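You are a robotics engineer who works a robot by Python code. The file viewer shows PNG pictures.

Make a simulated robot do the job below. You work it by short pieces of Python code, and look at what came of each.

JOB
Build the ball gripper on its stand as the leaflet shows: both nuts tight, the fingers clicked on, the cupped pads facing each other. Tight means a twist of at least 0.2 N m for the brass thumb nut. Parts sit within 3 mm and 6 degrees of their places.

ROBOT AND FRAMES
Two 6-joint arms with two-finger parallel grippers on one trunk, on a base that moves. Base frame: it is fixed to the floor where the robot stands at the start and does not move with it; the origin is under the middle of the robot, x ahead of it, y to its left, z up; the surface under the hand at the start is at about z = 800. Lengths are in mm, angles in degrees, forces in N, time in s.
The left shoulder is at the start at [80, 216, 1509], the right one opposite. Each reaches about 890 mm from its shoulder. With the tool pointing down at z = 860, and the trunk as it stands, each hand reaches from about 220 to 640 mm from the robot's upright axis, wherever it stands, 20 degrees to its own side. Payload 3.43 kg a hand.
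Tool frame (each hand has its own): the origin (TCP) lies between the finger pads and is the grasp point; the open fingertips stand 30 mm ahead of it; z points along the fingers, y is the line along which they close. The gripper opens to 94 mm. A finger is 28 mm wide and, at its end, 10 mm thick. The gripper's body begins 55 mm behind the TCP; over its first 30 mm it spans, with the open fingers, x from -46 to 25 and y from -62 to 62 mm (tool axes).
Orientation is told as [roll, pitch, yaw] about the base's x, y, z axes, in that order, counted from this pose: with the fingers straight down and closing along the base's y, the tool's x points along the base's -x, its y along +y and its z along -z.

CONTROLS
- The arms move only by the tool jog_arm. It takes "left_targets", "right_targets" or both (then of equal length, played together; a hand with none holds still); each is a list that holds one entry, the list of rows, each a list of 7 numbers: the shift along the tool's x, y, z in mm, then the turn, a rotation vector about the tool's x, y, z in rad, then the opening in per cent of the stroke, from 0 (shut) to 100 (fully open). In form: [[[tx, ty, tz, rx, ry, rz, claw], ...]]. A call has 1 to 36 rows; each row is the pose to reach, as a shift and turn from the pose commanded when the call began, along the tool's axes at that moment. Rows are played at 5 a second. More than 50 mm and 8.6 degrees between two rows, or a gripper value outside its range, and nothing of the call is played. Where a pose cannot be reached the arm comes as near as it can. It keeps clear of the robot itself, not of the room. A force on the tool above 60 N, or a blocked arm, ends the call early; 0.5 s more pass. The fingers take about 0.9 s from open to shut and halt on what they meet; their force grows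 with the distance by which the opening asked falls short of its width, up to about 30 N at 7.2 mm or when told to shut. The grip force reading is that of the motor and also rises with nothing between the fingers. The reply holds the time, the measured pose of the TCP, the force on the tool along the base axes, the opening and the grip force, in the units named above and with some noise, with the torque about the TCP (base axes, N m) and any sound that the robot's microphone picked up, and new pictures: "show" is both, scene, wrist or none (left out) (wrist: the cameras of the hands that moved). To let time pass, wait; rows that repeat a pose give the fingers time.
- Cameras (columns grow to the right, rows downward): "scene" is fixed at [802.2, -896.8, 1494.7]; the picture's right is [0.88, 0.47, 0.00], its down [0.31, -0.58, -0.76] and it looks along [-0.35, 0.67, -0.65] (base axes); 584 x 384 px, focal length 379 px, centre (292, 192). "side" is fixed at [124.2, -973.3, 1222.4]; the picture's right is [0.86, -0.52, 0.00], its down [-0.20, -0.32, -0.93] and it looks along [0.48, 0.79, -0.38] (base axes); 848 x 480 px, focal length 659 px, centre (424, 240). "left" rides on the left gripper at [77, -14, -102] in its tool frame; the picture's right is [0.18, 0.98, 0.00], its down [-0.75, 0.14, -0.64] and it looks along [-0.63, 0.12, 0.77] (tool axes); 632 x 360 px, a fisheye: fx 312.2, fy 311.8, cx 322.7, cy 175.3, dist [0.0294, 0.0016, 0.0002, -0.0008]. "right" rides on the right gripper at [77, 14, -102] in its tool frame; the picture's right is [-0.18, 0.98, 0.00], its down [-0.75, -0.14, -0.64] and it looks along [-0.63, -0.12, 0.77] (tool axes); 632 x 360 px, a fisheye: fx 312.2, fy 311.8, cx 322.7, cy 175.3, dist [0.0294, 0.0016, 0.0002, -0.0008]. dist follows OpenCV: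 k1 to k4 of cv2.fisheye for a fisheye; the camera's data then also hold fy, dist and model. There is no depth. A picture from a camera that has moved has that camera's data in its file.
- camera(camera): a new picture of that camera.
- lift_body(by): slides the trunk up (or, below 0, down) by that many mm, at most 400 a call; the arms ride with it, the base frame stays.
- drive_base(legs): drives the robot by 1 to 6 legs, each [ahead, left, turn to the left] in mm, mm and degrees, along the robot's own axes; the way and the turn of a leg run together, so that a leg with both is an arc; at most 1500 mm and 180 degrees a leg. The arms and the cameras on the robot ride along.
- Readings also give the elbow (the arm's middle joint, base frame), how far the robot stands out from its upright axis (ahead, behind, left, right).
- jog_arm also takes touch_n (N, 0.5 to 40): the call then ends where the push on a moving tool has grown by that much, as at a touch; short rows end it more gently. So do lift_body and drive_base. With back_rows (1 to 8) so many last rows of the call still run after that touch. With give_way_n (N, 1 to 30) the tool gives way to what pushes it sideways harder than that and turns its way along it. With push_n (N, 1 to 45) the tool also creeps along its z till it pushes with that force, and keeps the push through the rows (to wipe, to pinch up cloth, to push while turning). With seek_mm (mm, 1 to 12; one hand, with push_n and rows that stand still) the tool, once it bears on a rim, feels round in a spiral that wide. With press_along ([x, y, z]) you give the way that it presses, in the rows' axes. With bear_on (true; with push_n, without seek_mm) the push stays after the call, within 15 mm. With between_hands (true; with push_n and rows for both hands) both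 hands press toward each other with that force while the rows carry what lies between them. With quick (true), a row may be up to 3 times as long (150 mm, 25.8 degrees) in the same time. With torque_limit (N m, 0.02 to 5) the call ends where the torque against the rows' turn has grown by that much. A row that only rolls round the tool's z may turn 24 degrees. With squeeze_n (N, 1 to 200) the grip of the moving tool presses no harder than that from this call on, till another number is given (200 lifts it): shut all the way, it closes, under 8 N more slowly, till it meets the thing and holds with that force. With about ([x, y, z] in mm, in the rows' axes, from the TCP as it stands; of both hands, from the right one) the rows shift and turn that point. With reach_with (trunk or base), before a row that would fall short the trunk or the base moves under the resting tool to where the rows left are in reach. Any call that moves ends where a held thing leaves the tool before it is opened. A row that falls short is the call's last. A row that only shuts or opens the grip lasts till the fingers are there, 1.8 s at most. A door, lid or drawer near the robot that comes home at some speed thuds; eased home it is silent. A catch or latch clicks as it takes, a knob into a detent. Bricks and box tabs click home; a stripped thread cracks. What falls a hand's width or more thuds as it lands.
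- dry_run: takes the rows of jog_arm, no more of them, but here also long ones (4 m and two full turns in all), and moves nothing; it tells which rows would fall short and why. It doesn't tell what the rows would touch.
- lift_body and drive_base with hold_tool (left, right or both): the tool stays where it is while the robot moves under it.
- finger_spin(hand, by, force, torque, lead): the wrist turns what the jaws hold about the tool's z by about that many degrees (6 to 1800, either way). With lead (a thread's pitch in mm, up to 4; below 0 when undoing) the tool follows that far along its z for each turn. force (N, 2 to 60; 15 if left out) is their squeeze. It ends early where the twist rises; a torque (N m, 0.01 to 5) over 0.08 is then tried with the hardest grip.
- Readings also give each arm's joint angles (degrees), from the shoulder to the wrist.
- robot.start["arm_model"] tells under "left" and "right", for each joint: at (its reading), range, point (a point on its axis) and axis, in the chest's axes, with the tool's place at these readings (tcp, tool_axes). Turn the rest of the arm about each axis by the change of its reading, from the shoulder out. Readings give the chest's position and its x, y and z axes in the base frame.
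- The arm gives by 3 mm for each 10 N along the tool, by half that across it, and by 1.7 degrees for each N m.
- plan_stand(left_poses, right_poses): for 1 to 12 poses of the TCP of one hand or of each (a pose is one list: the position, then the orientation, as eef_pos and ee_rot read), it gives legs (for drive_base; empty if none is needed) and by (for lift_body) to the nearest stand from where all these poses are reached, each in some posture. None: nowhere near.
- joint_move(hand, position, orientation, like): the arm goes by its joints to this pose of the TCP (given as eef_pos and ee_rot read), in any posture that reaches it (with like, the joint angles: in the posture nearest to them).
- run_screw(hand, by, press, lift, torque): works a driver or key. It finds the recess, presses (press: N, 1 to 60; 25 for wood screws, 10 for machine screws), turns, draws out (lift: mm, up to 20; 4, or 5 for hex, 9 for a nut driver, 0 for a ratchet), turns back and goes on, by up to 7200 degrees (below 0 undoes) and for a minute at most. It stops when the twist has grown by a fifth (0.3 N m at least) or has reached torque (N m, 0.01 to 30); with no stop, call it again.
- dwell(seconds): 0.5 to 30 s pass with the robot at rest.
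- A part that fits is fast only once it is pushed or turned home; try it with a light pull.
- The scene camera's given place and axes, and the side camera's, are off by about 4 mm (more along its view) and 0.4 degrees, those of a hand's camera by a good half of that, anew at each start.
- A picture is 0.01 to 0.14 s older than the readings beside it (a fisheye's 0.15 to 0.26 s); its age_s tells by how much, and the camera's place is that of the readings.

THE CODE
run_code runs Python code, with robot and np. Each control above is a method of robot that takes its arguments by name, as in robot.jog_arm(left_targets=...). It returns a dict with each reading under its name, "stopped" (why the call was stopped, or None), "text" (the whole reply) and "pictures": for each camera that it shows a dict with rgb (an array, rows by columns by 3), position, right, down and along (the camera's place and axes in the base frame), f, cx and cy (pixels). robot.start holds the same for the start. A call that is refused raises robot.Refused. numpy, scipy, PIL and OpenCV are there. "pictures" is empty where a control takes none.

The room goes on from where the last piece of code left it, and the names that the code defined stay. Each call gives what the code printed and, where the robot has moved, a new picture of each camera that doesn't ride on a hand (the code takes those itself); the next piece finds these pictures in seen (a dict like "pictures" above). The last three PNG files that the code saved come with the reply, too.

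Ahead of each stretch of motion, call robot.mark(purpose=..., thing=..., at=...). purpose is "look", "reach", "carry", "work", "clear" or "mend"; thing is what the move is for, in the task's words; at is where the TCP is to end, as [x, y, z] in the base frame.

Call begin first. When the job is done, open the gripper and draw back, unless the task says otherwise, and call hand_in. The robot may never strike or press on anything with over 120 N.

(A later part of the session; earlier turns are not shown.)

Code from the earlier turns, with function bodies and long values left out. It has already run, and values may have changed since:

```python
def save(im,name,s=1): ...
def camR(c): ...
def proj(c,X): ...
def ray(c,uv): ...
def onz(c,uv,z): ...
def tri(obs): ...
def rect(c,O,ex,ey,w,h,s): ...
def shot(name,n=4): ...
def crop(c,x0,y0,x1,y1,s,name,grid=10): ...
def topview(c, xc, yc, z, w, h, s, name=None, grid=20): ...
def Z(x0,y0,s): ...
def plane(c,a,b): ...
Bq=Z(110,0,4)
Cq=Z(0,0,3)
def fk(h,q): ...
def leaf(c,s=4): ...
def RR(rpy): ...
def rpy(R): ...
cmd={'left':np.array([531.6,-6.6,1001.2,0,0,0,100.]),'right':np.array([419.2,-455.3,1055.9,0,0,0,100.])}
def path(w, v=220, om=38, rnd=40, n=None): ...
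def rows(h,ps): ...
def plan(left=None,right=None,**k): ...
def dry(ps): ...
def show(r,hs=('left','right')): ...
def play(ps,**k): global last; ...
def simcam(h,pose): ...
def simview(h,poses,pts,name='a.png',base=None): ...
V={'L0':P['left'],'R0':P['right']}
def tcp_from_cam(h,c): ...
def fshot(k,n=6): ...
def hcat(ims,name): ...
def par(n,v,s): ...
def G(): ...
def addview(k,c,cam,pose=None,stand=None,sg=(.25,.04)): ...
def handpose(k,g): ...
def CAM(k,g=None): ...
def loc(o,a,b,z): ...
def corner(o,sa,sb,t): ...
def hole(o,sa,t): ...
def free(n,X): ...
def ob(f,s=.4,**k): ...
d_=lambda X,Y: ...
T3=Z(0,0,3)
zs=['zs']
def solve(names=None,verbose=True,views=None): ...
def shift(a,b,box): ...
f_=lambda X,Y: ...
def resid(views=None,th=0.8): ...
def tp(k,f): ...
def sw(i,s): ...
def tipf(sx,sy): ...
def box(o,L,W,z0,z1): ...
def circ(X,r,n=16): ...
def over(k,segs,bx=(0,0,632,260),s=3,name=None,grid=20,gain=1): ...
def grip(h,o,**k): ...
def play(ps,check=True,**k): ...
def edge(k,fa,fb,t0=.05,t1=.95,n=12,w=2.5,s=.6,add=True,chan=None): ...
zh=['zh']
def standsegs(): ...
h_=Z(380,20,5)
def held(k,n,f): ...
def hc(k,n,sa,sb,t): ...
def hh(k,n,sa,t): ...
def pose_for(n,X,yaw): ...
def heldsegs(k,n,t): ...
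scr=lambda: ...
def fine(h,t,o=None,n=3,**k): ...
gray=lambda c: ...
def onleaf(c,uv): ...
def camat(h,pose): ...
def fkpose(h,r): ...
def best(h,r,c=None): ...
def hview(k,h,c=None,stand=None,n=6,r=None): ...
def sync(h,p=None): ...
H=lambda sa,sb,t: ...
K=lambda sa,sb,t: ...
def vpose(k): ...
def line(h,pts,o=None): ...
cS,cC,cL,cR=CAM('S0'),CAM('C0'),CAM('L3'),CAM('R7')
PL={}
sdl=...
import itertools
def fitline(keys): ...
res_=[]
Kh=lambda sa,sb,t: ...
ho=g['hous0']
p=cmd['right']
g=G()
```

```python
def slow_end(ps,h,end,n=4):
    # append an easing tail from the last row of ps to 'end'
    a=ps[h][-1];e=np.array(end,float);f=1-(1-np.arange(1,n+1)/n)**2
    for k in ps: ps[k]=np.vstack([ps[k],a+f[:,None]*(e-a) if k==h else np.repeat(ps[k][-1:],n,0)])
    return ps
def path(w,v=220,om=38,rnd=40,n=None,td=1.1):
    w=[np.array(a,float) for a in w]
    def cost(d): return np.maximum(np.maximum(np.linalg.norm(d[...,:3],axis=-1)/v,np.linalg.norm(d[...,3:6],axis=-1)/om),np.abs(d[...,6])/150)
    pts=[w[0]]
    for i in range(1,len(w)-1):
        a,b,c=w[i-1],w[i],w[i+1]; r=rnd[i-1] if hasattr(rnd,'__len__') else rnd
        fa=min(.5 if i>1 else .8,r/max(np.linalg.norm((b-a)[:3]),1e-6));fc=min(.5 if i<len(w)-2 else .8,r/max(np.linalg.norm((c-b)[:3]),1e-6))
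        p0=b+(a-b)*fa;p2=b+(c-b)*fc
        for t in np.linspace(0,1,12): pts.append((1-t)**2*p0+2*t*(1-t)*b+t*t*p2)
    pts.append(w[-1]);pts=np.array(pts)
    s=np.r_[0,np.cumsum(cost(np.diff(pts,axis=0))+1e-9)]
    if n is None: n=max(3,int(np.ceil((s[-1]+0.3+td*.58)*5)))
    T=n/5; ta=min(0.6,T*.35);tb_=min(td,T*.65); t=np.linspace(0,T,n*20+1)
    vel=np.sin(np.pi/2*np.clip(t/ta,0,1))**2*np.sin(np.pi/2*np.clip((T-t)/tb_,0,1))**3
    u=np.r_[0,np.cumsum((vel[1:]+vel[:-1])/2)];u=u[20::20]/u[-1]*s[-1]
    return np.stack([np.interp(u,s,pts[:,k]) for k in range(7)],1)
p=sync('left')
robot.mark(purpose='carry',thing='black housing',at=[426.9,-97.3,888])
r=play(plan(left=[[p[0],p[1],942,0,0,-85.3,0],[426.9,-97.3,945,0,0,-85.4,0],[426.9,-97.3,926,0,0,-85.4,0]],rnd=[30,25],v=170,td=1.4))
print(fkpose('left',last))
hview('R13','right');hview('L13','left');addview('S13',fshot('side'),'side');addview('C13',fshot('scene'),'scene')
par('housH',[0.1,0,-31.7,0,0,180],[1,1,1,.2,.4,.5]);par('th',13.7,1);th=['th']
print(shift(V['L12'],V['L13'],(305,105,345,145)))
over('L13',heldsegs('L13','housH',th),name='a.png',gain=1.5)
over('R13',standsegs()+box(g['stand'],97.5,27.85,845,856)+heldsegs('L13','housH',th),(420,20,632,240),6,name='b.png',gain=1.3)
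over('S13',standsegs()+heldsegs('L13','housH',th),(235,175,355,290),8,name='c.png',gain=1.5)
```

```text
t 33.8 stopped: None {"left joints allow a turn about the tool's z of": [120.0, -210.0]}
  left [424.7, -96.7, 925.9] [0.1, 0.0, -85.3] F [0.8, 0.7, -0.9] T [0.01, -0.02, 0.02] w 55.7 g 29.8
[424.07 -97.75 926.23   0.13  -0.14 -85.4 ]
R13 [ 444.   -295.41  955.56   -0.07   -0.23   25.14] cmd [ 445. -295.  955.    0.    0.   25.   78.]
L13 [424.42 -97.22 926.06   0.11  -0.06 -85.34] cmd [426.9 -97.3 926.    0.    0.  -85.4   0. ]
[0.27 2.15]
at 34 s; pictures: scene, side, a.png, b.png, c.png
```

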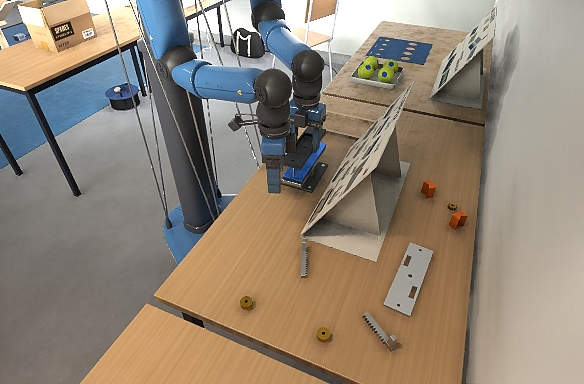

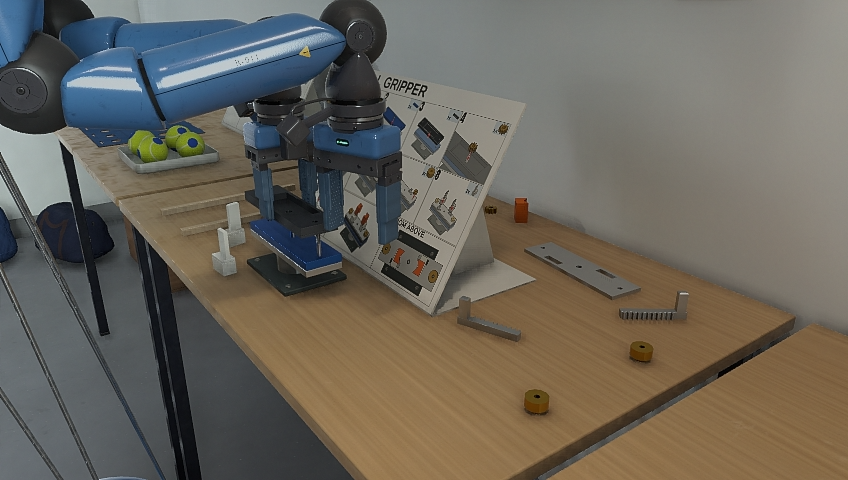

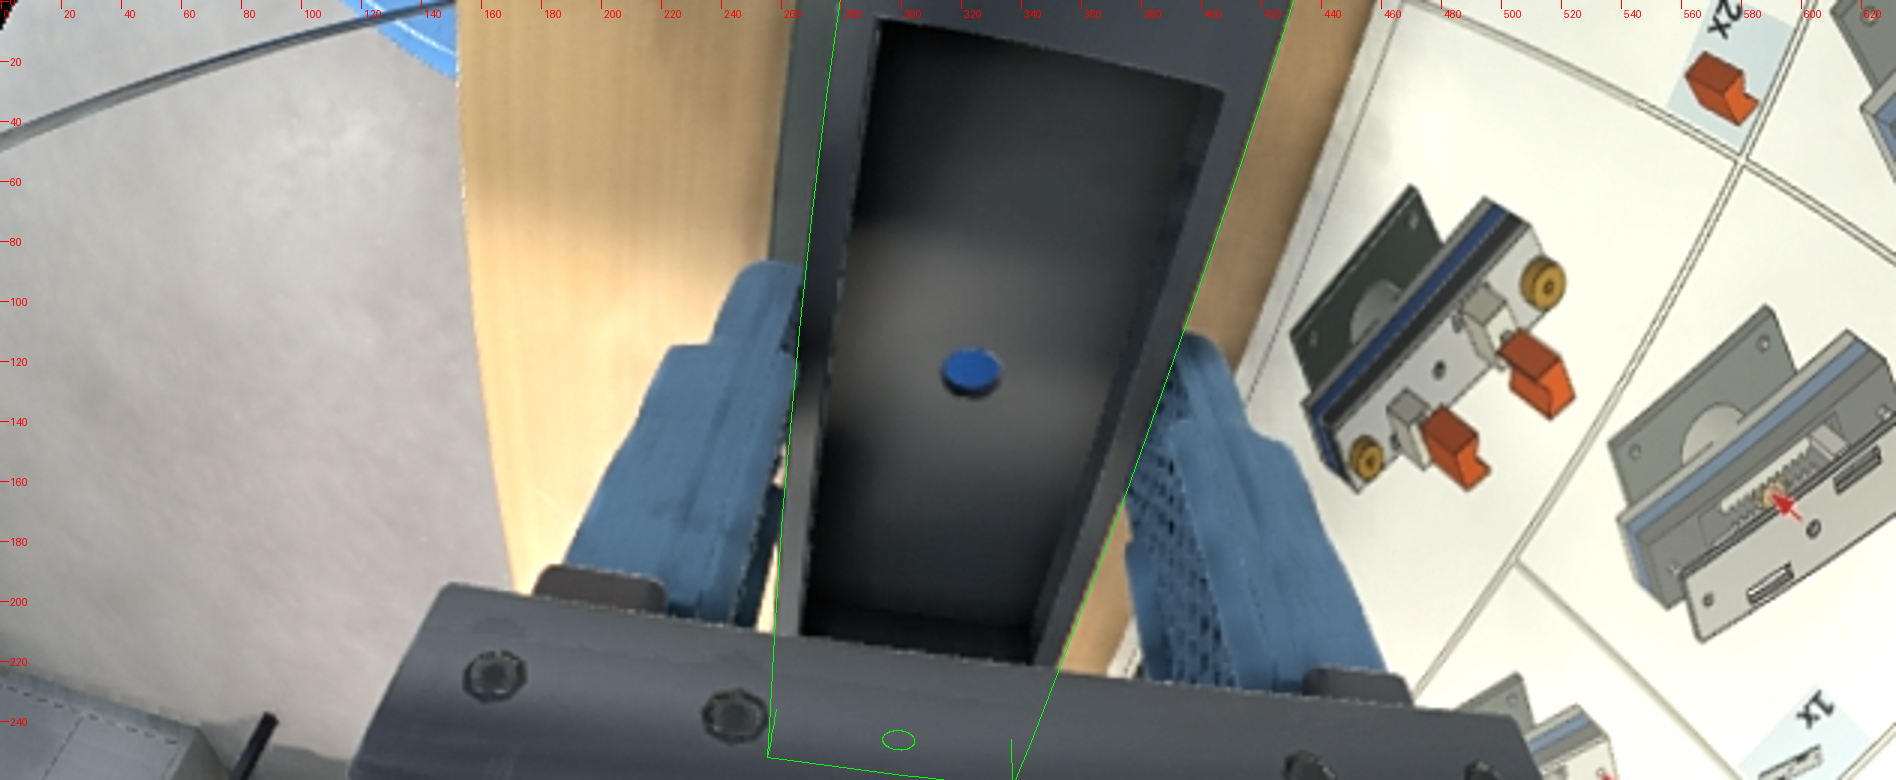

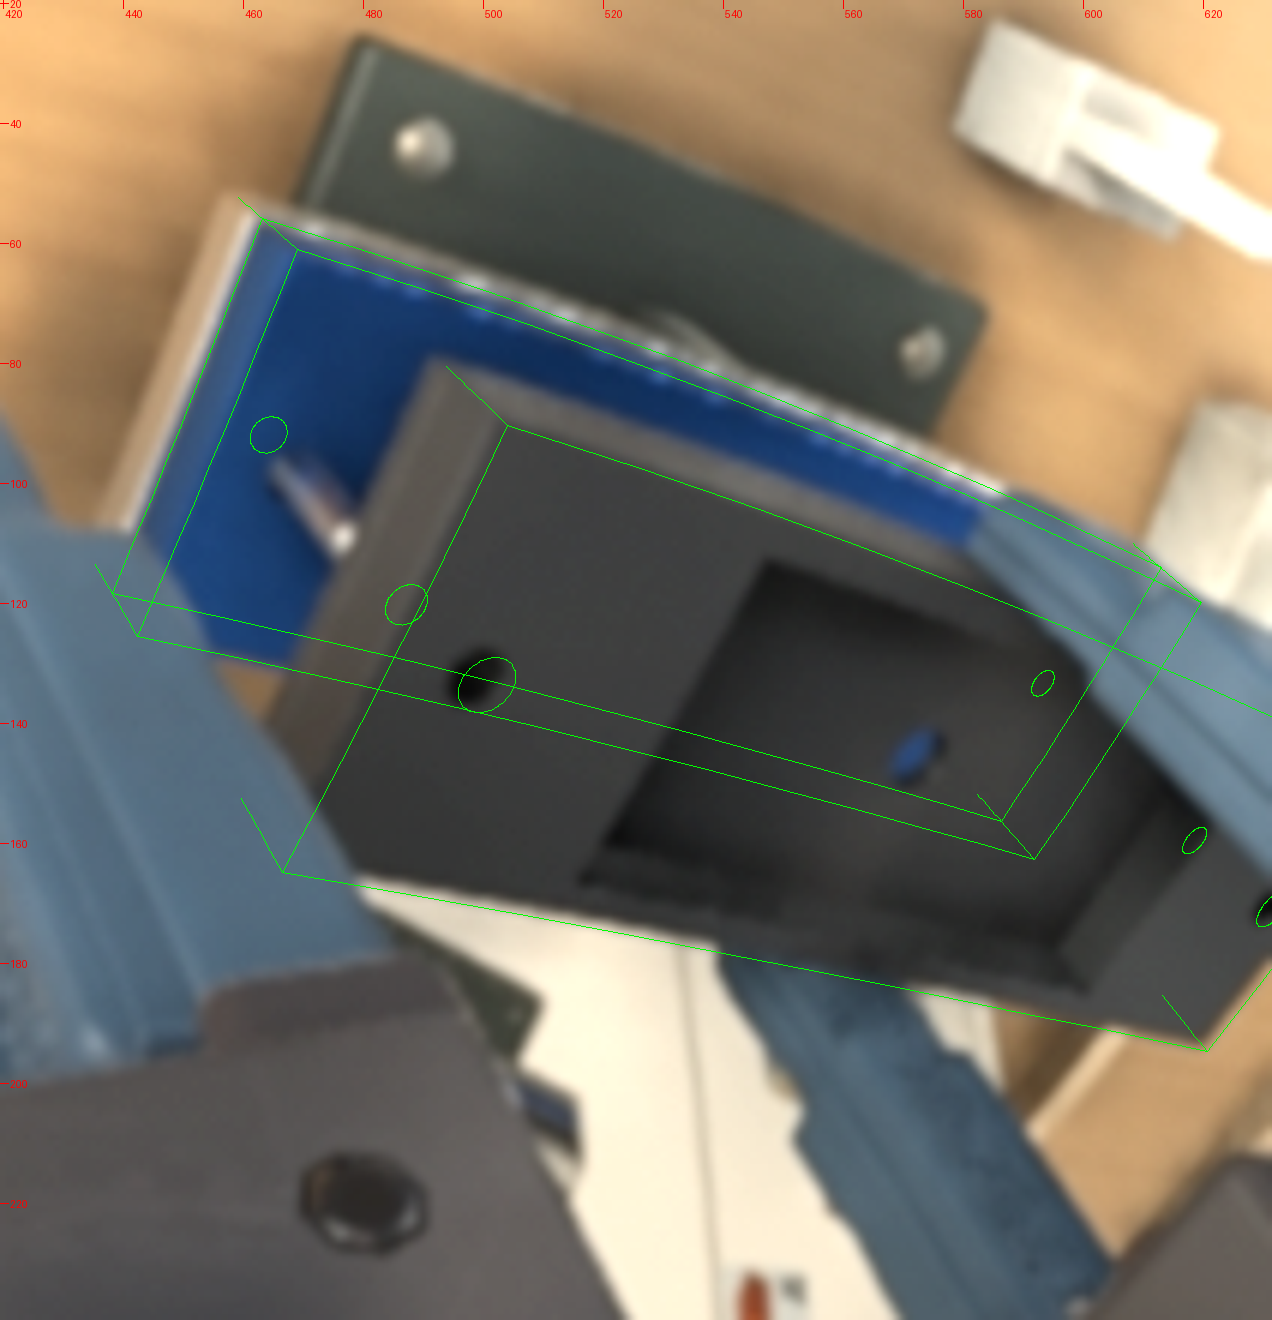

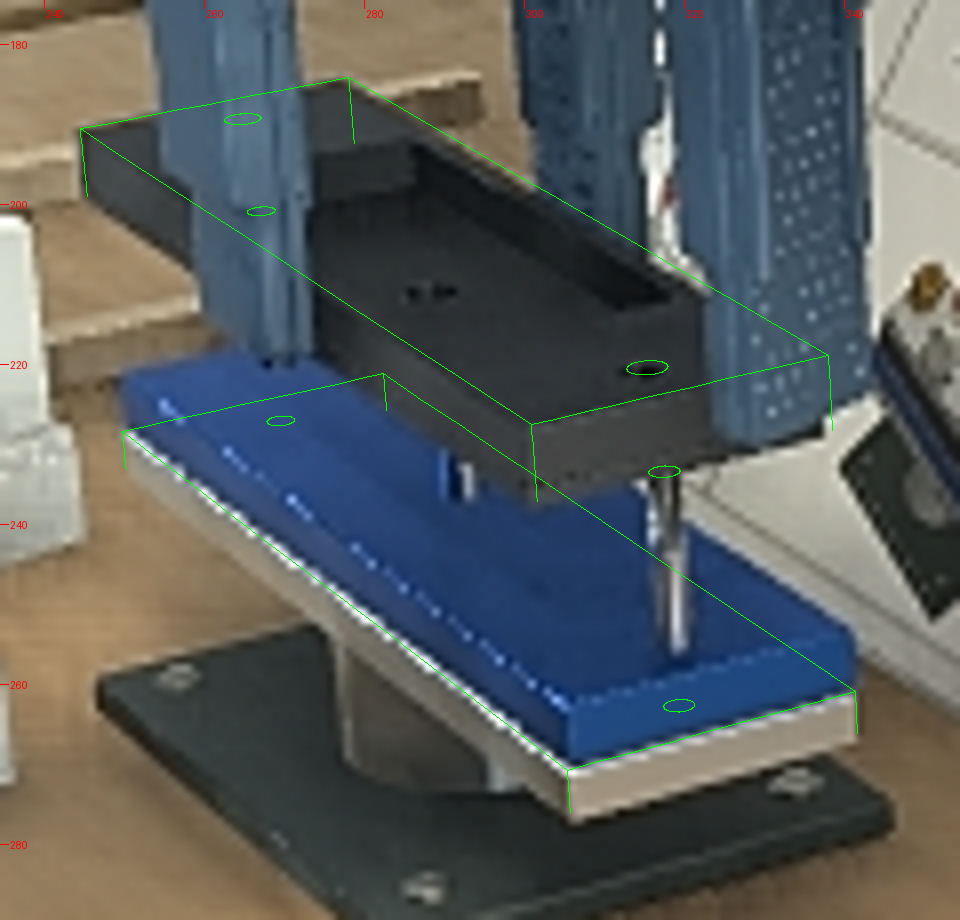

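```python
j_=Z(420,20,6)
ob(lambda g:g['scr2'],.6,R13=j_(425,147));ob(lambda g:g['scr1'],.6,R13=j_(923,353))
print(shift(V['R12'],V['R13'],(470,25,590,62)))
ob(hole('stand',-1,zs+['hstud']),.6,R13=h_(535,502));ob(hole('stand',1,zs+['hstud']),.6,R13=h_(1195,700))
par('blue2',[427.2,-97.5,94.6],[.7,.7,.3]);zbt=['zs','tb'];Kb=lambda sa,sb,t:corner('blue2',sa,sb,t)
edge('R13',K(-1,1,zs),K(1,1,zs),.06,.55,10,w=1.5,chan=[-1,-1,-1],add=False);edge('R13',K(-1,1,zs),K(1,1,zs),.06,.55,10,w=1.5,chan=[1,1,1],add=False)
H=lambda sa,sb,t:hc('L13','housH',sa,sb,t)
edge('R13',H(-1,1,[]),H(1,1,[]),.02,.5,12,w=3);edge('R13',H(-1,1,[]),H(-1,-1,[]),.05,.7,8,w=3.5)
edge('R13',H(-1,-1,th),H(1,-1,th),.07,.3,8);edge('R13',H(-1,-1,th),H(1,-1,th),.62,.95,6);edge('R13',H(1,-1,th),H(1,1,th),.04,.3,4)
ob(hh('L13','housH',-1,th),.5,R13=j_(478,675))
edge('L13',H(-1,1,th),H(1,1,th),.28,.4,5);edge('L13',H(-1,1,th),H(1,1,th),.62,.8,6);edge('L13',H(-1,-1,th),H(1,-1,th),.28,.42,5);edge('L13',H(-1,-1,th),H(1,-1,th),.62,.82,6)
edge('S13',H(-1,-1,th),H(1,-1,th),.5,.97,8,s=.4);edge('S13',H(1,1,th),H(1,-1,th),.05,.25,4,s=.4);edge('S13',H(1,1,th),H(1,1,[]),.3,.7,3,s=.3);edge('S13',H(-1,1,[]),H(1,1,[]),.72,.97,5,s=.4)
par('pock',[56,22,9.5],2)
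pk=lambda sa,sb,d:(lambda g:[sa*g['pock'][0],sb*g['pock'][1],g['th'][0]-d*g['pock'][2]])
ob(held('L13','housH',pk(1,1,0)),.5,L13=T3(877,18));ob(held('L13','housH',pk(1,-1,0)),.5,L13=T3(1226,93))
ob(held('L13','housH',pk(0,0,1)),.4,L13=T3(971,373),R13=j_(919,758))
ob(held('L13','housH',pk(-1,1,0)),.7,R13=j_(766,555));ob(held('L13','housH',pk(-1,-1,0)),.7,R13=j_(574,885))
pk0=lambda sa,sb,d:(lambda g:loc(g['hous0'],sa*g['pock'][0],sb*g['pock'][1],g['zt'][0]+g['zh'][0]-d*g['pock'][2]))
ob(pk0(0,0,1),.4,L3=T3(971,205),L11=T3(971,373));ob(pk0(-1,1,0),.5,L3=T3(835,419));ob(pk0(-1,-1,0),.5,L3=T3(1019,447));ob(pk0(1,1,0),.5,L11=T3(877,19));ob(pk0(1,-1,0),.5,L11=T3(1225,92))
import time;t0=time.time()
solve(verbose=['left','right','zt','zs','dim','stand','housH','th','pock','vL13','vR13']);resid(['R13','L13']);print(time.time()-t0)
g=G();print('housing centre',held('L13','housH',[0,0,0])(g),[hh('L13','housH',s,[])(g)-hole('stand',s,zs+['hstud'])(g) for s in (-1,1)])
```

```text
[0.18 0.01]
R13 edge [0.4 0.4 1.  0.9 0.9 0.9 0.9 1.2 1.2 0.9] 10
R13 edge: few
R13 edge [-1.3 -1.3 -1.3 -1.1 -1.2 -1.1 -1.  -1.1 -0.9 -0.6  0.5] 10
R13 edge [3.1 3.2 3.1 2.8 2.2 3.2 2.9 2.7] 7
R13 edge [-1.3 -1.3 -1.2 -1.3 -1.2 -1.2 -1.2 -1.1] 8
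R13 edge [-1.  -0.8 -0.9  0.1 -0.7 -0.8] 5
R13 edge: few
L13 edge [-0.8 -0.8  0.4 -0.8] 3
L13 edge [-0.6 -0.5 -0.8] 3
L13 edge [-1.1 -1.  -0.9 -1.  -0.8] 5
L13 edge [-0.6 -0.7 -0.6 -0.5 -0.4 -0.5] 6
S13 edge [-0.8 -1.  -0.7 -0.7 -0.8 -0.6 -0.1 -0.6] 8
S13 edge [ 0.1  0.   0.  -0.1] 4
S13 edge [0.4 0.5 0.6] 3
S13 edge [-1.  -0.6 -0.6 -0.6 -0.6] 5
left [-0.74  1.37 -1.06  0.03 -0.04  0.17] +- [0.17 0.35 0.53 0.08 0.06 0.06]
right [ 1.43  2.51 -0.4   0.09  0.02  0.01] +- [0.17 0.34 0.53 0.08 0.07 0.06]
zt [800.96] +- [0.59]
dim [97.62 27.87 84.8 ] +- [0.13 0.06 0.14]
zs [44.12] +- [0.39]
stand [426.49 -97.27  94.6 ] +- [0.26 0.24 0.08]
vR13 [-0.15  0.44  0.15  0.02 -0.   -0.01] +- [0.24 0.29 0.29 0.04 0.04 0.04]
vL13 [-0.05 -0.13 -0.2  -0.    0.    0.02] +- [0.22 0.31 0.28 0.04 0.04 0.04]
housH [  0.37  -0.31 -32.44   0.08  -0.27 179.93] +- [0.29 0.14 0.53 0.18 0.15 0.09]
th [14.22] +- [0.31]
pock [55.75 22.88 10.8 ] +- [0.2  0.11 0.32]
{'C0': 0.25, 'C1': 0.17, 'L0': 0.44, 'L1': 0.45, 'L11': 0.17, 'L13': 0.18, 'L2': 0.24, 'L3': 0.33, 'R0': 0.19, 'R1': 0.33, 'R13': 0.23, 'R2': 0.3, 'R3': 0.29, 'R4': 0.23, 'R6': 0.43, 'S0': 0.44, 'S1': 0.24, 'S13': 0.21, 'S6': 0.34, 'S8': 0.11}
8.87936019897461
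housing centre [424.15 -97.78 893.42] [array([-2.34, -0.5 ,  4.07]), array([-2.35, -0.5 ,  4.68])]
at 34 s; pictures: none, as the robot has not moved
```

```python
p=sync('left',vpose('L13'));x,y=p[0]+2.5,p[1]+.45
r=play(line('left',[[p[0]+1,p[1]+.2,925.3],[x-.3,y,924.3],[x,y,923],[x,y,921],[x,y,918.5],[x,y,916],[x,y,914.6],[x,y,914]]),touch_n=4)
def quick(kh,h,ks,n,E,pts=()):
    # refit only the hand's pose of view kh from edges of the held part
    for k,a,b,t0,t1,m in E: edge(k,hc(kh,n,*a),hc(kh,n,*b),t0,t1,m,w=3,s=.5)
hview('L14','left');addview('R14',shot('right'),'right',vpose('R13'),sg=(.1,.01));addview('S14',fshot('side'),'side')
print(shift(V['R13'],V['R14'],(470,25,590,62)))
def HE(R,S): return [(R,(-1,1,[]),(1,1,[]),.02,.4,10),(R,(-1,1,[]),(-1,-1,[]),.05,.7,8),(R,(-1,-1,th),(1,-1,th),.1,.3,8),(R,(-1,-1,th),(1,-1,th),.65,.95,6),(R,(1,-1,th),(1,1,th),.04,.4,5),(S,(-1,-1,th),(1,-1,th),.5,.97,8),(S,(1,1,th),(1,1,[]),.3,.7,3)]
quick('L14','left',None,'housH',HE('R14','S14'))
solve(['vL14','vR14'],verbose=['vL14','vR14'],views=['L14','R14','S14'])
g=G();print([hh('L14','housH',s,[])(g)-hole('stand',s,zs+['hstud'])(g) for s in (-1,1)])
over('R14',standsegs()+heldsegs('L14','housH',th),(420,20,632,240),5,name='b.png',gain=1.3)
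```

```text
t 35.7 stopped: None {"left joints allow a turn about the tool's z of": [120.0, -210.0]}
  left [427.1, -96.7, 912.7] [0.1, 0.0, -85.3] F [0.1, 0.5, -2.6] T [-0.02, -0.03, 0.0] w 55.7 g 29.9
L14 [426.62 -97.12 913.42   0.08  -0.08 -85.37] cmd [426.87 -96.91 914.     0.1   -0.06 -85.32   0.  ]
[-0.05  0.03]
R14 edge [0.7 0.3 0.3 0.3 0.4 0.2 0.2 0.3 0.3 0.2] 10
R14 edge [-1.3 -1.2 -1.  -1.6  1.3 -1.1 -1.2 -1. ] 7
R14 edge [0.6 0.5 0.6 0.6 0.6 0.5 0.4 0.4] 8
R14 edge [0.4 0.4 0.4 0.3 0.2 0.6] 6
R14 edge [0.8 0.8 0.8 0.8 0.7] 5
S14 edge [0.2 0.2 0.2 0.3 0.2 0.3 0.4 0.2] 8
S14 edge [-0.  -0.4 -0.4] 3
vL14 [ 0.09  0.51  0.45 -0.   -0.   -0.  ] +- [0.15 0.21 0.21 0.04 0.04 0.04]
vR14 [ 0.01 -0.05 -0.04 -0.   -0.   -0.  ] +- [0.09 0.1  0.1  0.01 0.01 0.01]
{'R14': 0.14, 'S14': 0.18}
[array([-0.08,  0.22, -7.89]), array([ 0.06,  0.23, -7.35])]
at 36 s; pictures: scene, side, b.png
```

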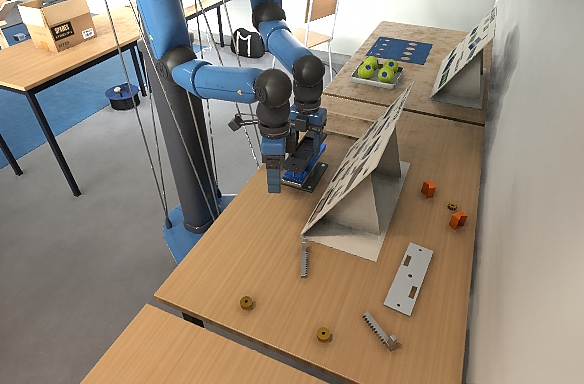

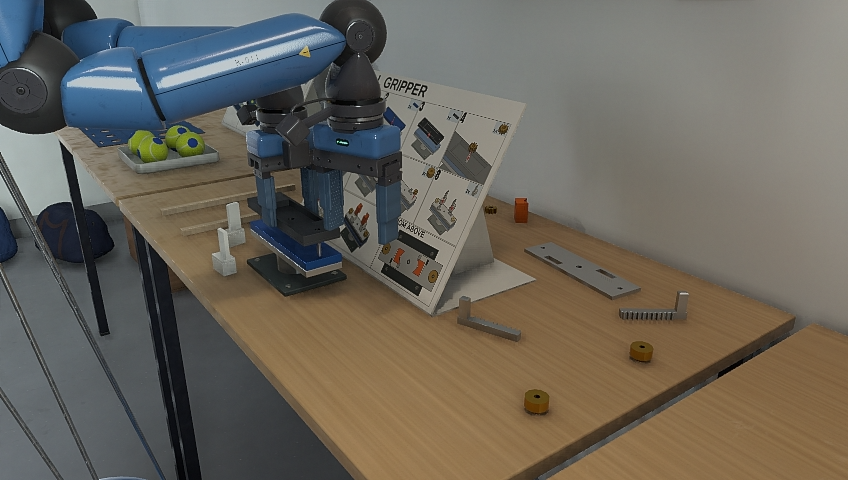

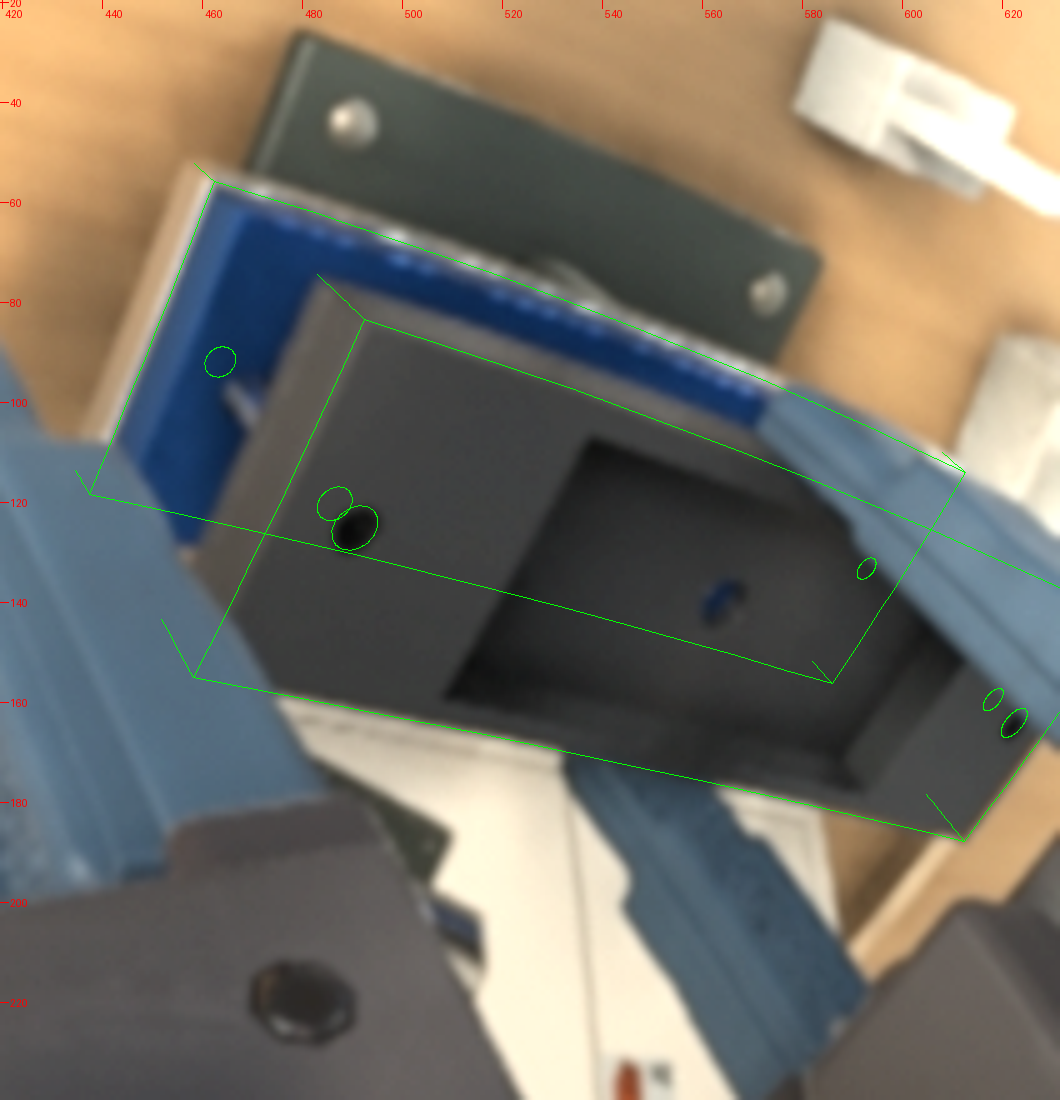

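```python
p=sync('left',vpose('L14'));x,y=p[0]+.3,p[1]-.4
r=play(line('left',[[x,y,z] for z in (913,911.5,910,908.5,906.5,903.5,900,896.5,893.5,891.3,889.7,888.4,887.2,886.2)]),touch_n=7)
hview('L15','left');addview('R15',shot('right'),'right',vpose('R13'),sg=(.1,.01));addview('S15',fshot('side'),'side')
over('R15',standsegs()+heldsegs('L15','housH',th),(420,20,632,240),5,name='b.png',gain=1.3)
over('S15',standsegs()+heldsegs('L15','housH',th),(235,175,355,290),8,name='c.png',gain=1.5)
```

```text
t 37.8 stopped: stopped in row 8 (left hand): the force on the tool changed by as much as was asked; the commanded pose now lies on the row's line, as far along as the tool got {"left joints allow a turn about the tool's z of": [120.0, -210.0], 'stopped in row 8 (left hand)': "the force on the tool changed by as much as was asked; the commanded pose now lies on the row's line, as far along as the tool got"}
  left [428.3, -97.3, 905.6] [-0.1, 0.3, -85.4] F [-0.9, -2.2, -2.4] T [0.0, 0.05, -0.05] w 55.7 g 29.9
L15 [428.16 -97.35 906.12  -0.09   0.33 -85.52] cmd [428.3 -97.3 905.6  -0.1   0.3 -85.4   0. ]
at 38 s; pictures: scene, side, b.png, c.png
```

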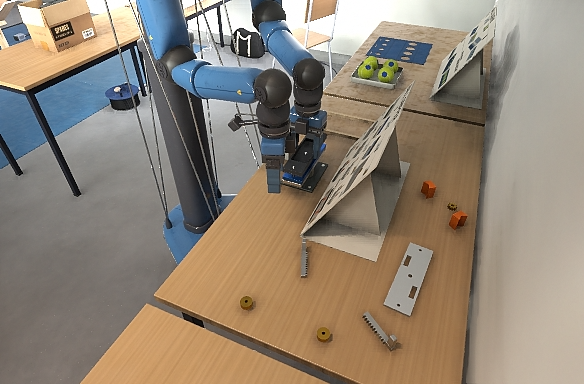

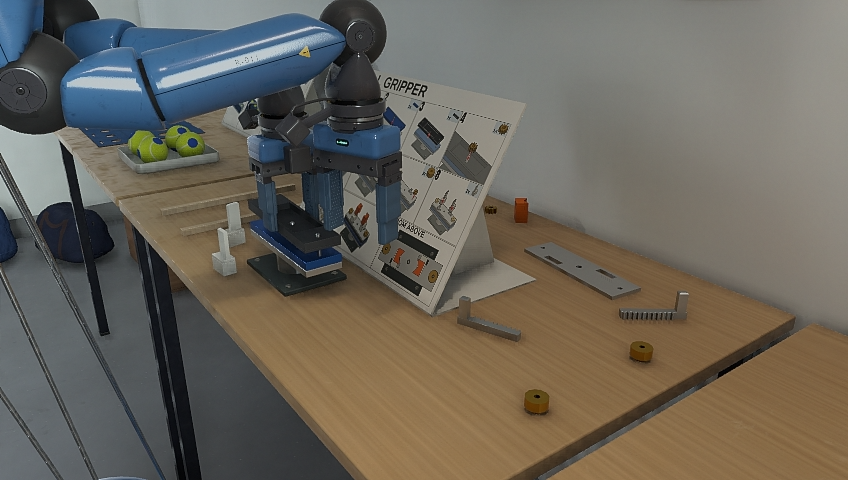

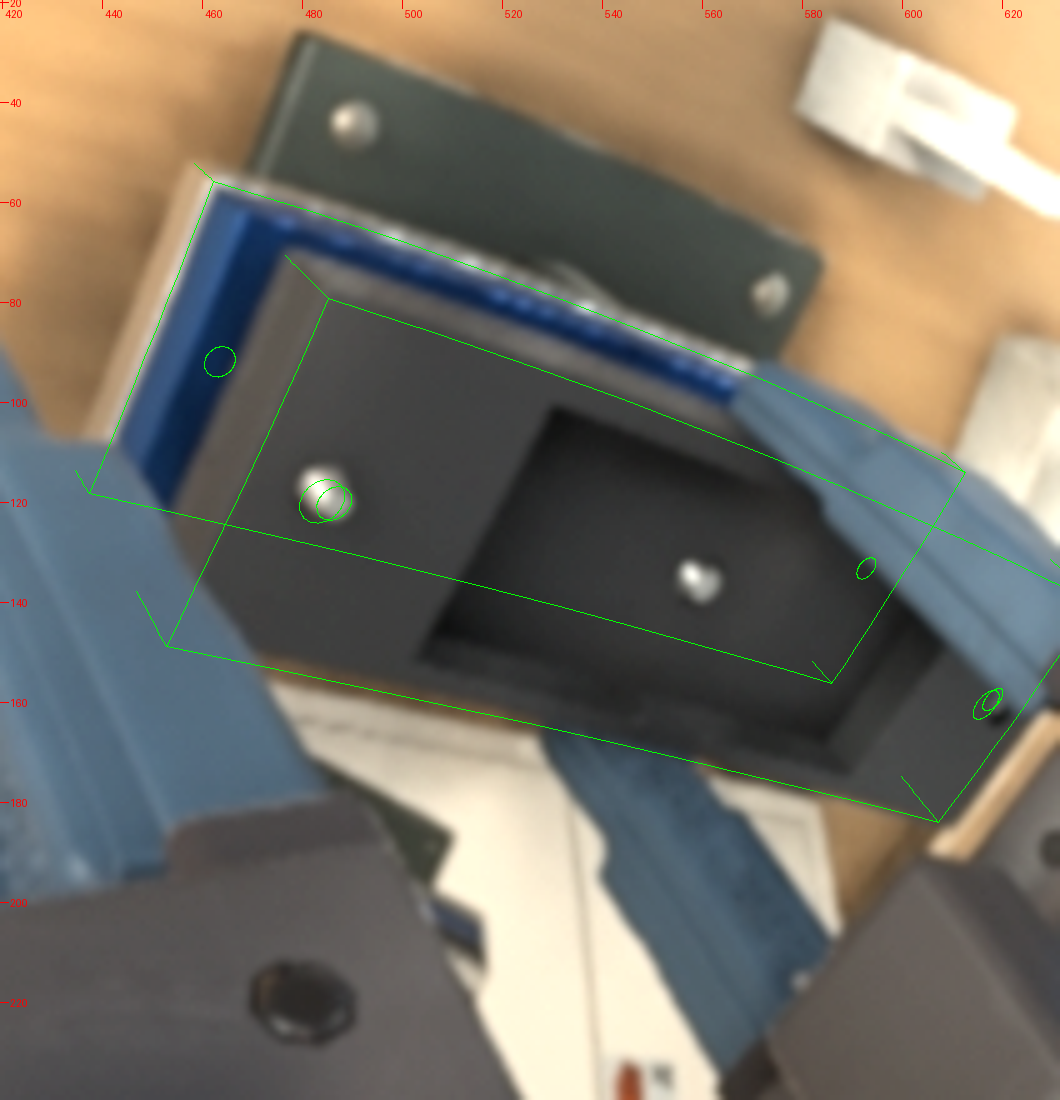

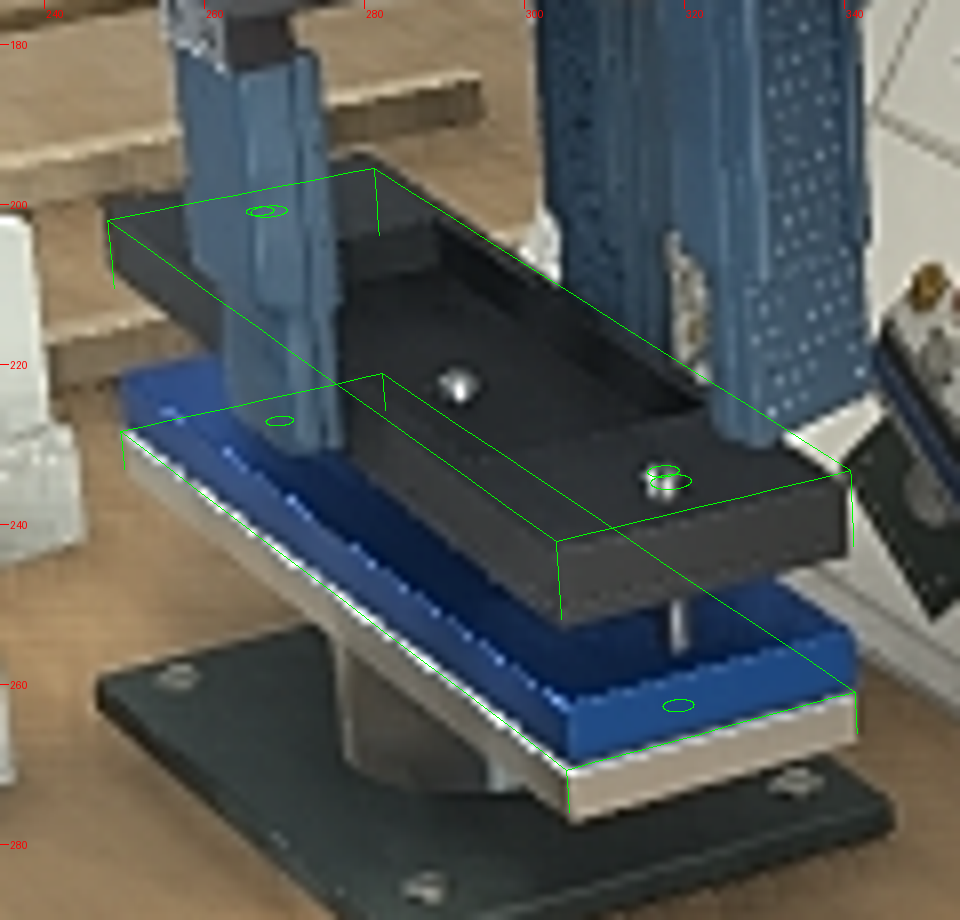

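```python
print(shift(V['R13'],V['R15'],(470,25,590,62)))
addview('C15',fshot('scene'),'scene')
par('housH2',G()['housH']+[0,0,0.3,0,-1.2,0],[.4,.2,.7,.2,1.5,.15])
quick('L15','left',None,'housH2',HE('R15','S15')+[('S15',(-1,1,[]),(-1,-1,[]),.05,.95,8),('S15',(1,1,th),(1,-1,th),.05,.25,4),('S15',(-1,-1,th),(-1,-1,[]),.3,.7,3),('L15',(-1,-1,th),(1,-1,th),.28,.42,5),('L15',(-1,-1,th),(1,-1,th),.62,.82,5)])
d=shift(V['R13'],V['R15'],(470,25,590,62))
ob(lambda g:g['scr2'],.2,R15=proj(CAM('R13'),G()['scr2'])+d);ob(lambda g:g['scr1'],.2,R15=proj(CAM('R13'),G()['scr1'])+d)
solve(['vL15','vR15','housH2'],verbose=['vL15','vR15','housH2'],views=['L15','R15','S15'])
g=G();print([hh('L15','housH2',s,[])(g)-hole('stand',s,zs+['hstud'])(g) for s in (-1,1)])
over('R15',standsegs()+heldsegs('L15','housH2',th),(420,20,632,240),6,name='b.png',gain=1.3)
hcat([over('S15',standsegs()+heldsegs('L15','housH2',th),(235,175,355,290),8,gain=1.5),over('C15',standsegs()+heldsegs('L15','housH2',th),(270,120,340,195),11)],'c.png')
over('L15',heldsegs('L15','housH2',th)+circ(loc(g['blue2'],0,0,880),3),(200,0,460,240),4,name='a.png',gain=1.8)
```

```text
[0.26 0.32]
R15 edge [-1.7 -1.5 -1.4 -1.4 -1.5 -1.6 -1.5 -1.3 -1.5 -1.4] 10
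R15 edge [-0.6 -0.4 -0.5 -0.6 -0.4 -0.6 -0.4 -0.4] 8
R15 edge: few
R15 edge [ 1.3  1.   1.2 -0.7 -0.7 -0.7] 4
R15 edge [1.  1.3 1.3 1.3 1.3] 5
S15 edge [-0.1 -0.4 -0.2 -0.1 -0.  -0.   0.1  0.2] 8
S15 edge [0.6 0.6 0.4] 3
S15 edge [-0.1 -0.1 -0.1 -0.4 -0.1 -0.1 -0.1 -0.2] 8
S15 edge [-2.  -1.9 -1.  -0.8] 4
S15 edge [0.7 0.7 0.7] 3
L15 edge [-0.4 -0.3 -0.3 -0.3 -0.3] 5
L15 edge [ 0.1 -0.  -0.1 -0.1  0.1] 5
vL15 [-0.73  0.04  0.2   0.    0.01 -0.01] +- [0.17 0.29 0.28 0.04 0.04 0.04]
vR15 [-0.   -0.08 -0.06 -0.    0.    0.  ] +- [0.08 0.09 0.09 0.01 0.01 0.01]
housH2 [  0.23  -0.6  -31.63   0.11  -1.87 179.88] +- [0.3  0.12 0.31 0.19 0.11 0.08]
{'L15': 0.12, 'R15': 0.4, 'S15': 0.31}
[array([ -0.1 ,  -0.09, -17.63]), array([  0.66,  -0.16, -11.09])]
at 38 s; pictures: b.png, c.png, a.png
```

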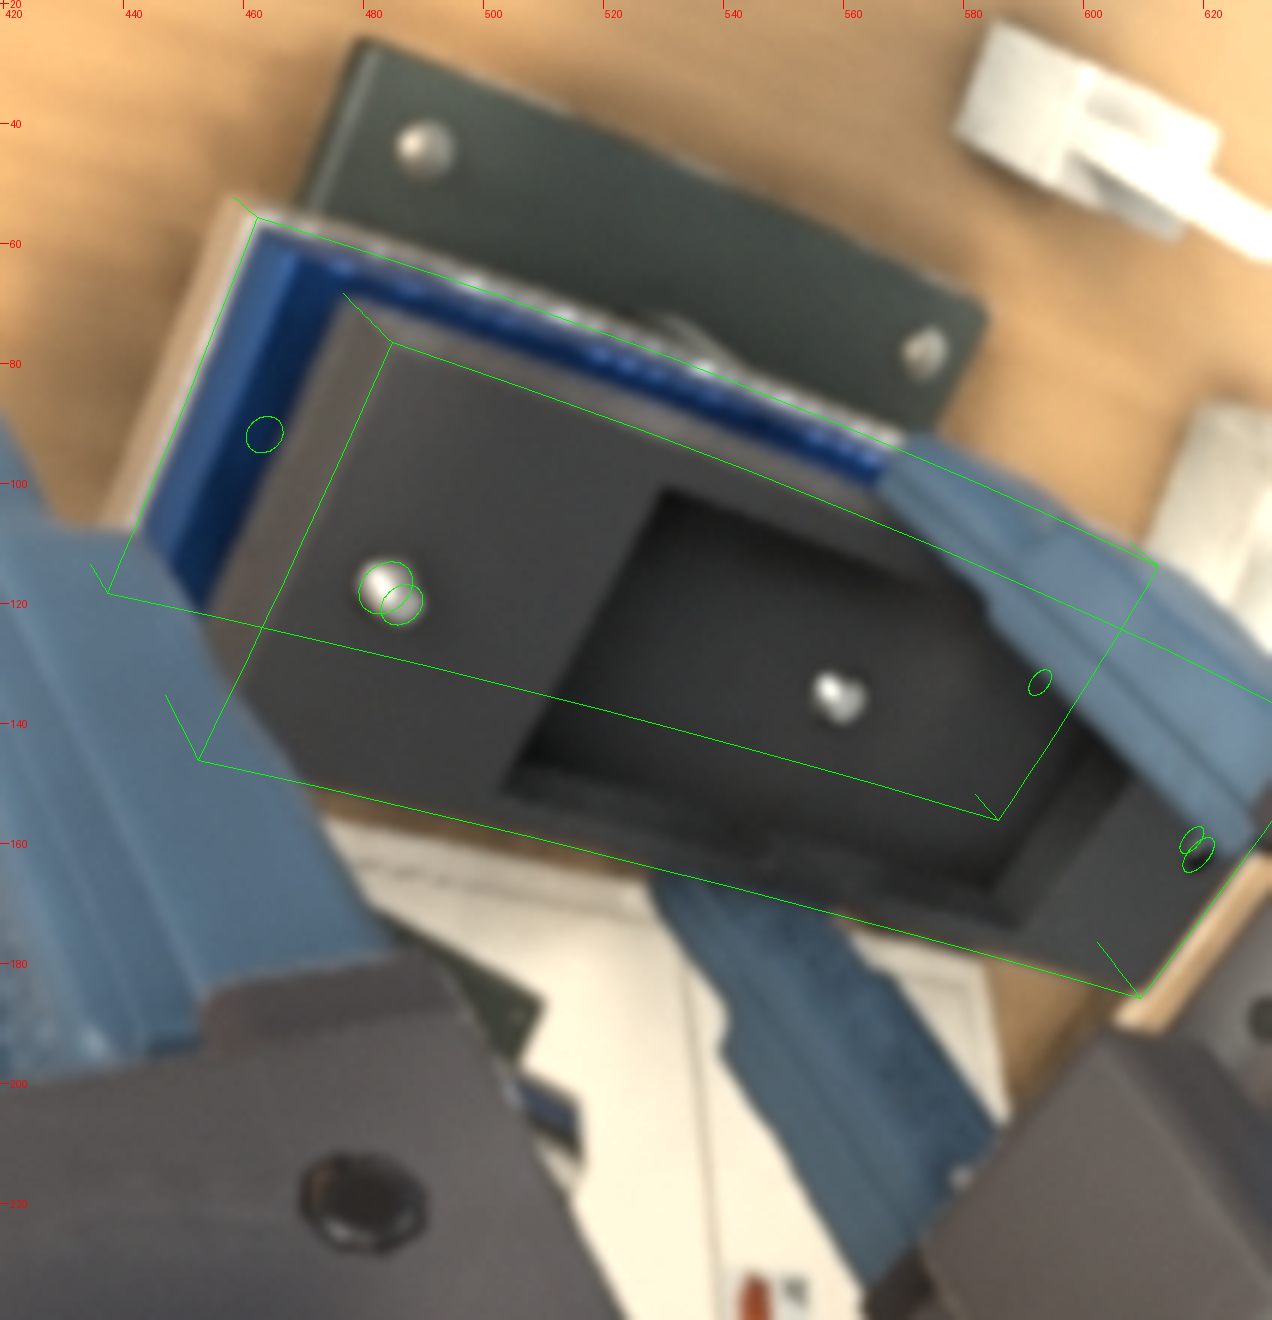

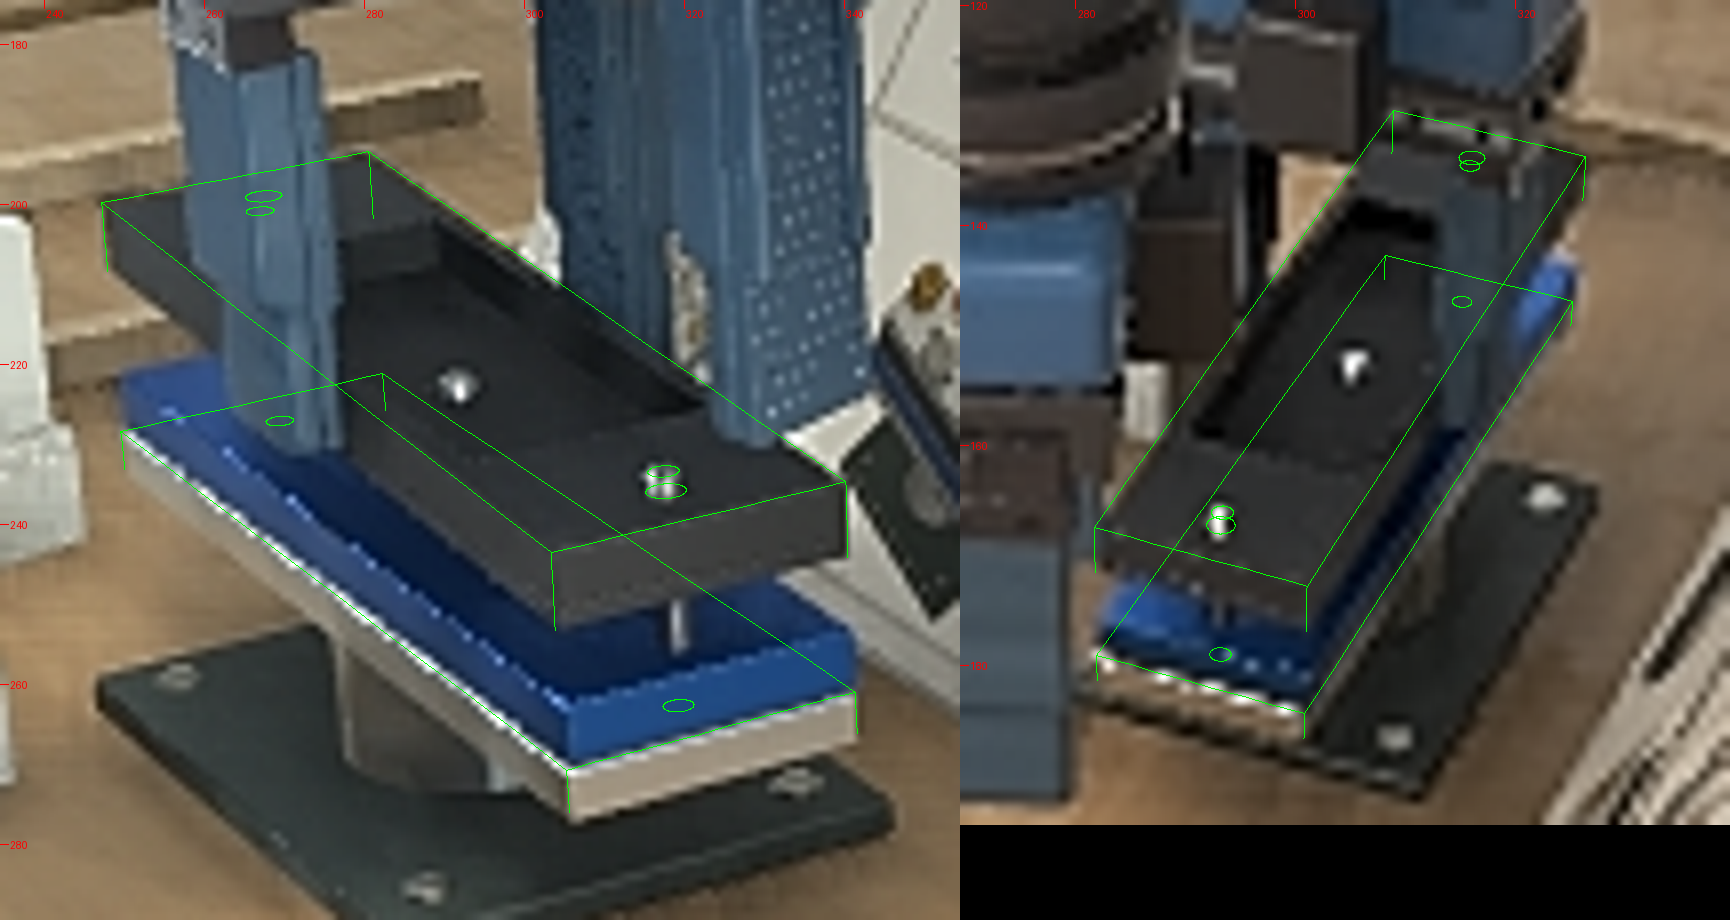

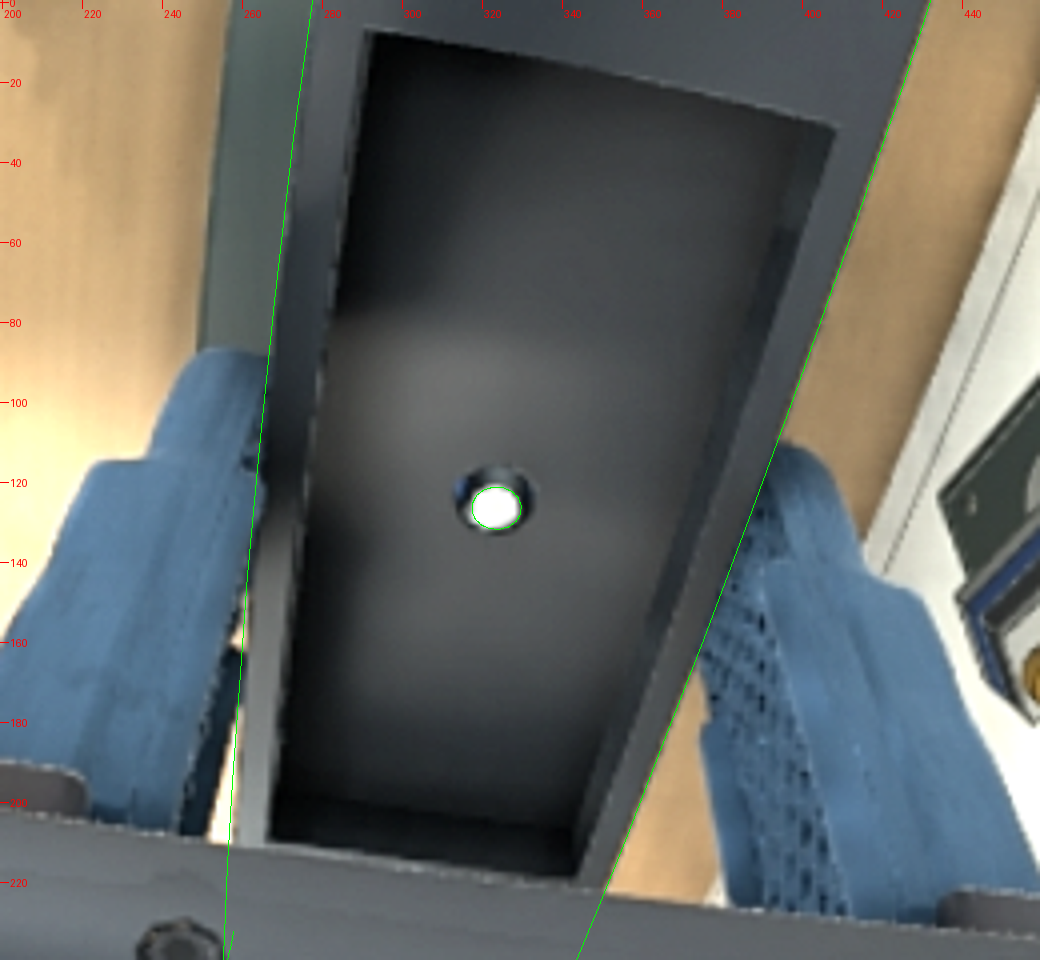

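```python
p=sync('left',vpose('L15'))
t=pose_for('housH2',[426.35,-97.5,871.3],94.66);print(p,t)
a=p.copy();a[0]=t[0]+.1;a[5]=t[5]
L=[a,a+(t-a)*.12,a+(t-a)*.3,a+(t-a)*.55,a+(t-a)*.8,t]
r=play(line('left',L),touch_n=5)
hview('L16','left');addview('R16',shot('right'),'right',vpose('R13'),sg=(.1,.01));addview('S16',fshot('side'),'side')
over('R16',standsegs()+heldsegs('L16','housH2',th),(420,20,632,240),5,name='b.png',gain=1.3)
over('S16',standsegs()+heldsegs('L16','housH2',th),(235,175,355,290),8,name='c.png',gain=1.5)
```

```text
[427.43 -97.3  906.31  -0.1    0.34 -85.53] [426.79 -96.19 902.91   0.11  -1.87 -85.23]
t 39.4 stopped: stopped in row 6 (left hand): the force on the tool changed by as much as was asked; the commanded pose now lies on the row's line, as far along as the tool got {"left joints allow a turn about the tool's z of": [120.0, -210.0], 'stopped in row 6 (left hand)': "the force on the tool changed by as much as was asked; the commanded pose now lies on the row's line, as far along as the tool got"}
  left [428.1, -97.2, 905.2] [0.5, -1.0, -85.7] F [-0.9, 0.0, -0.8] T [0.04, 0.03, 0.09] w 55.7 g 30.0
L16 [428.   -97.17 905.52   0.4   -0.98 -85.6 ] cmd [428.1 -97.2 905.2   0.5  -1.  -85.7   0. ]
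at 39 s; pictures: scene, side, b.png, c.png
```

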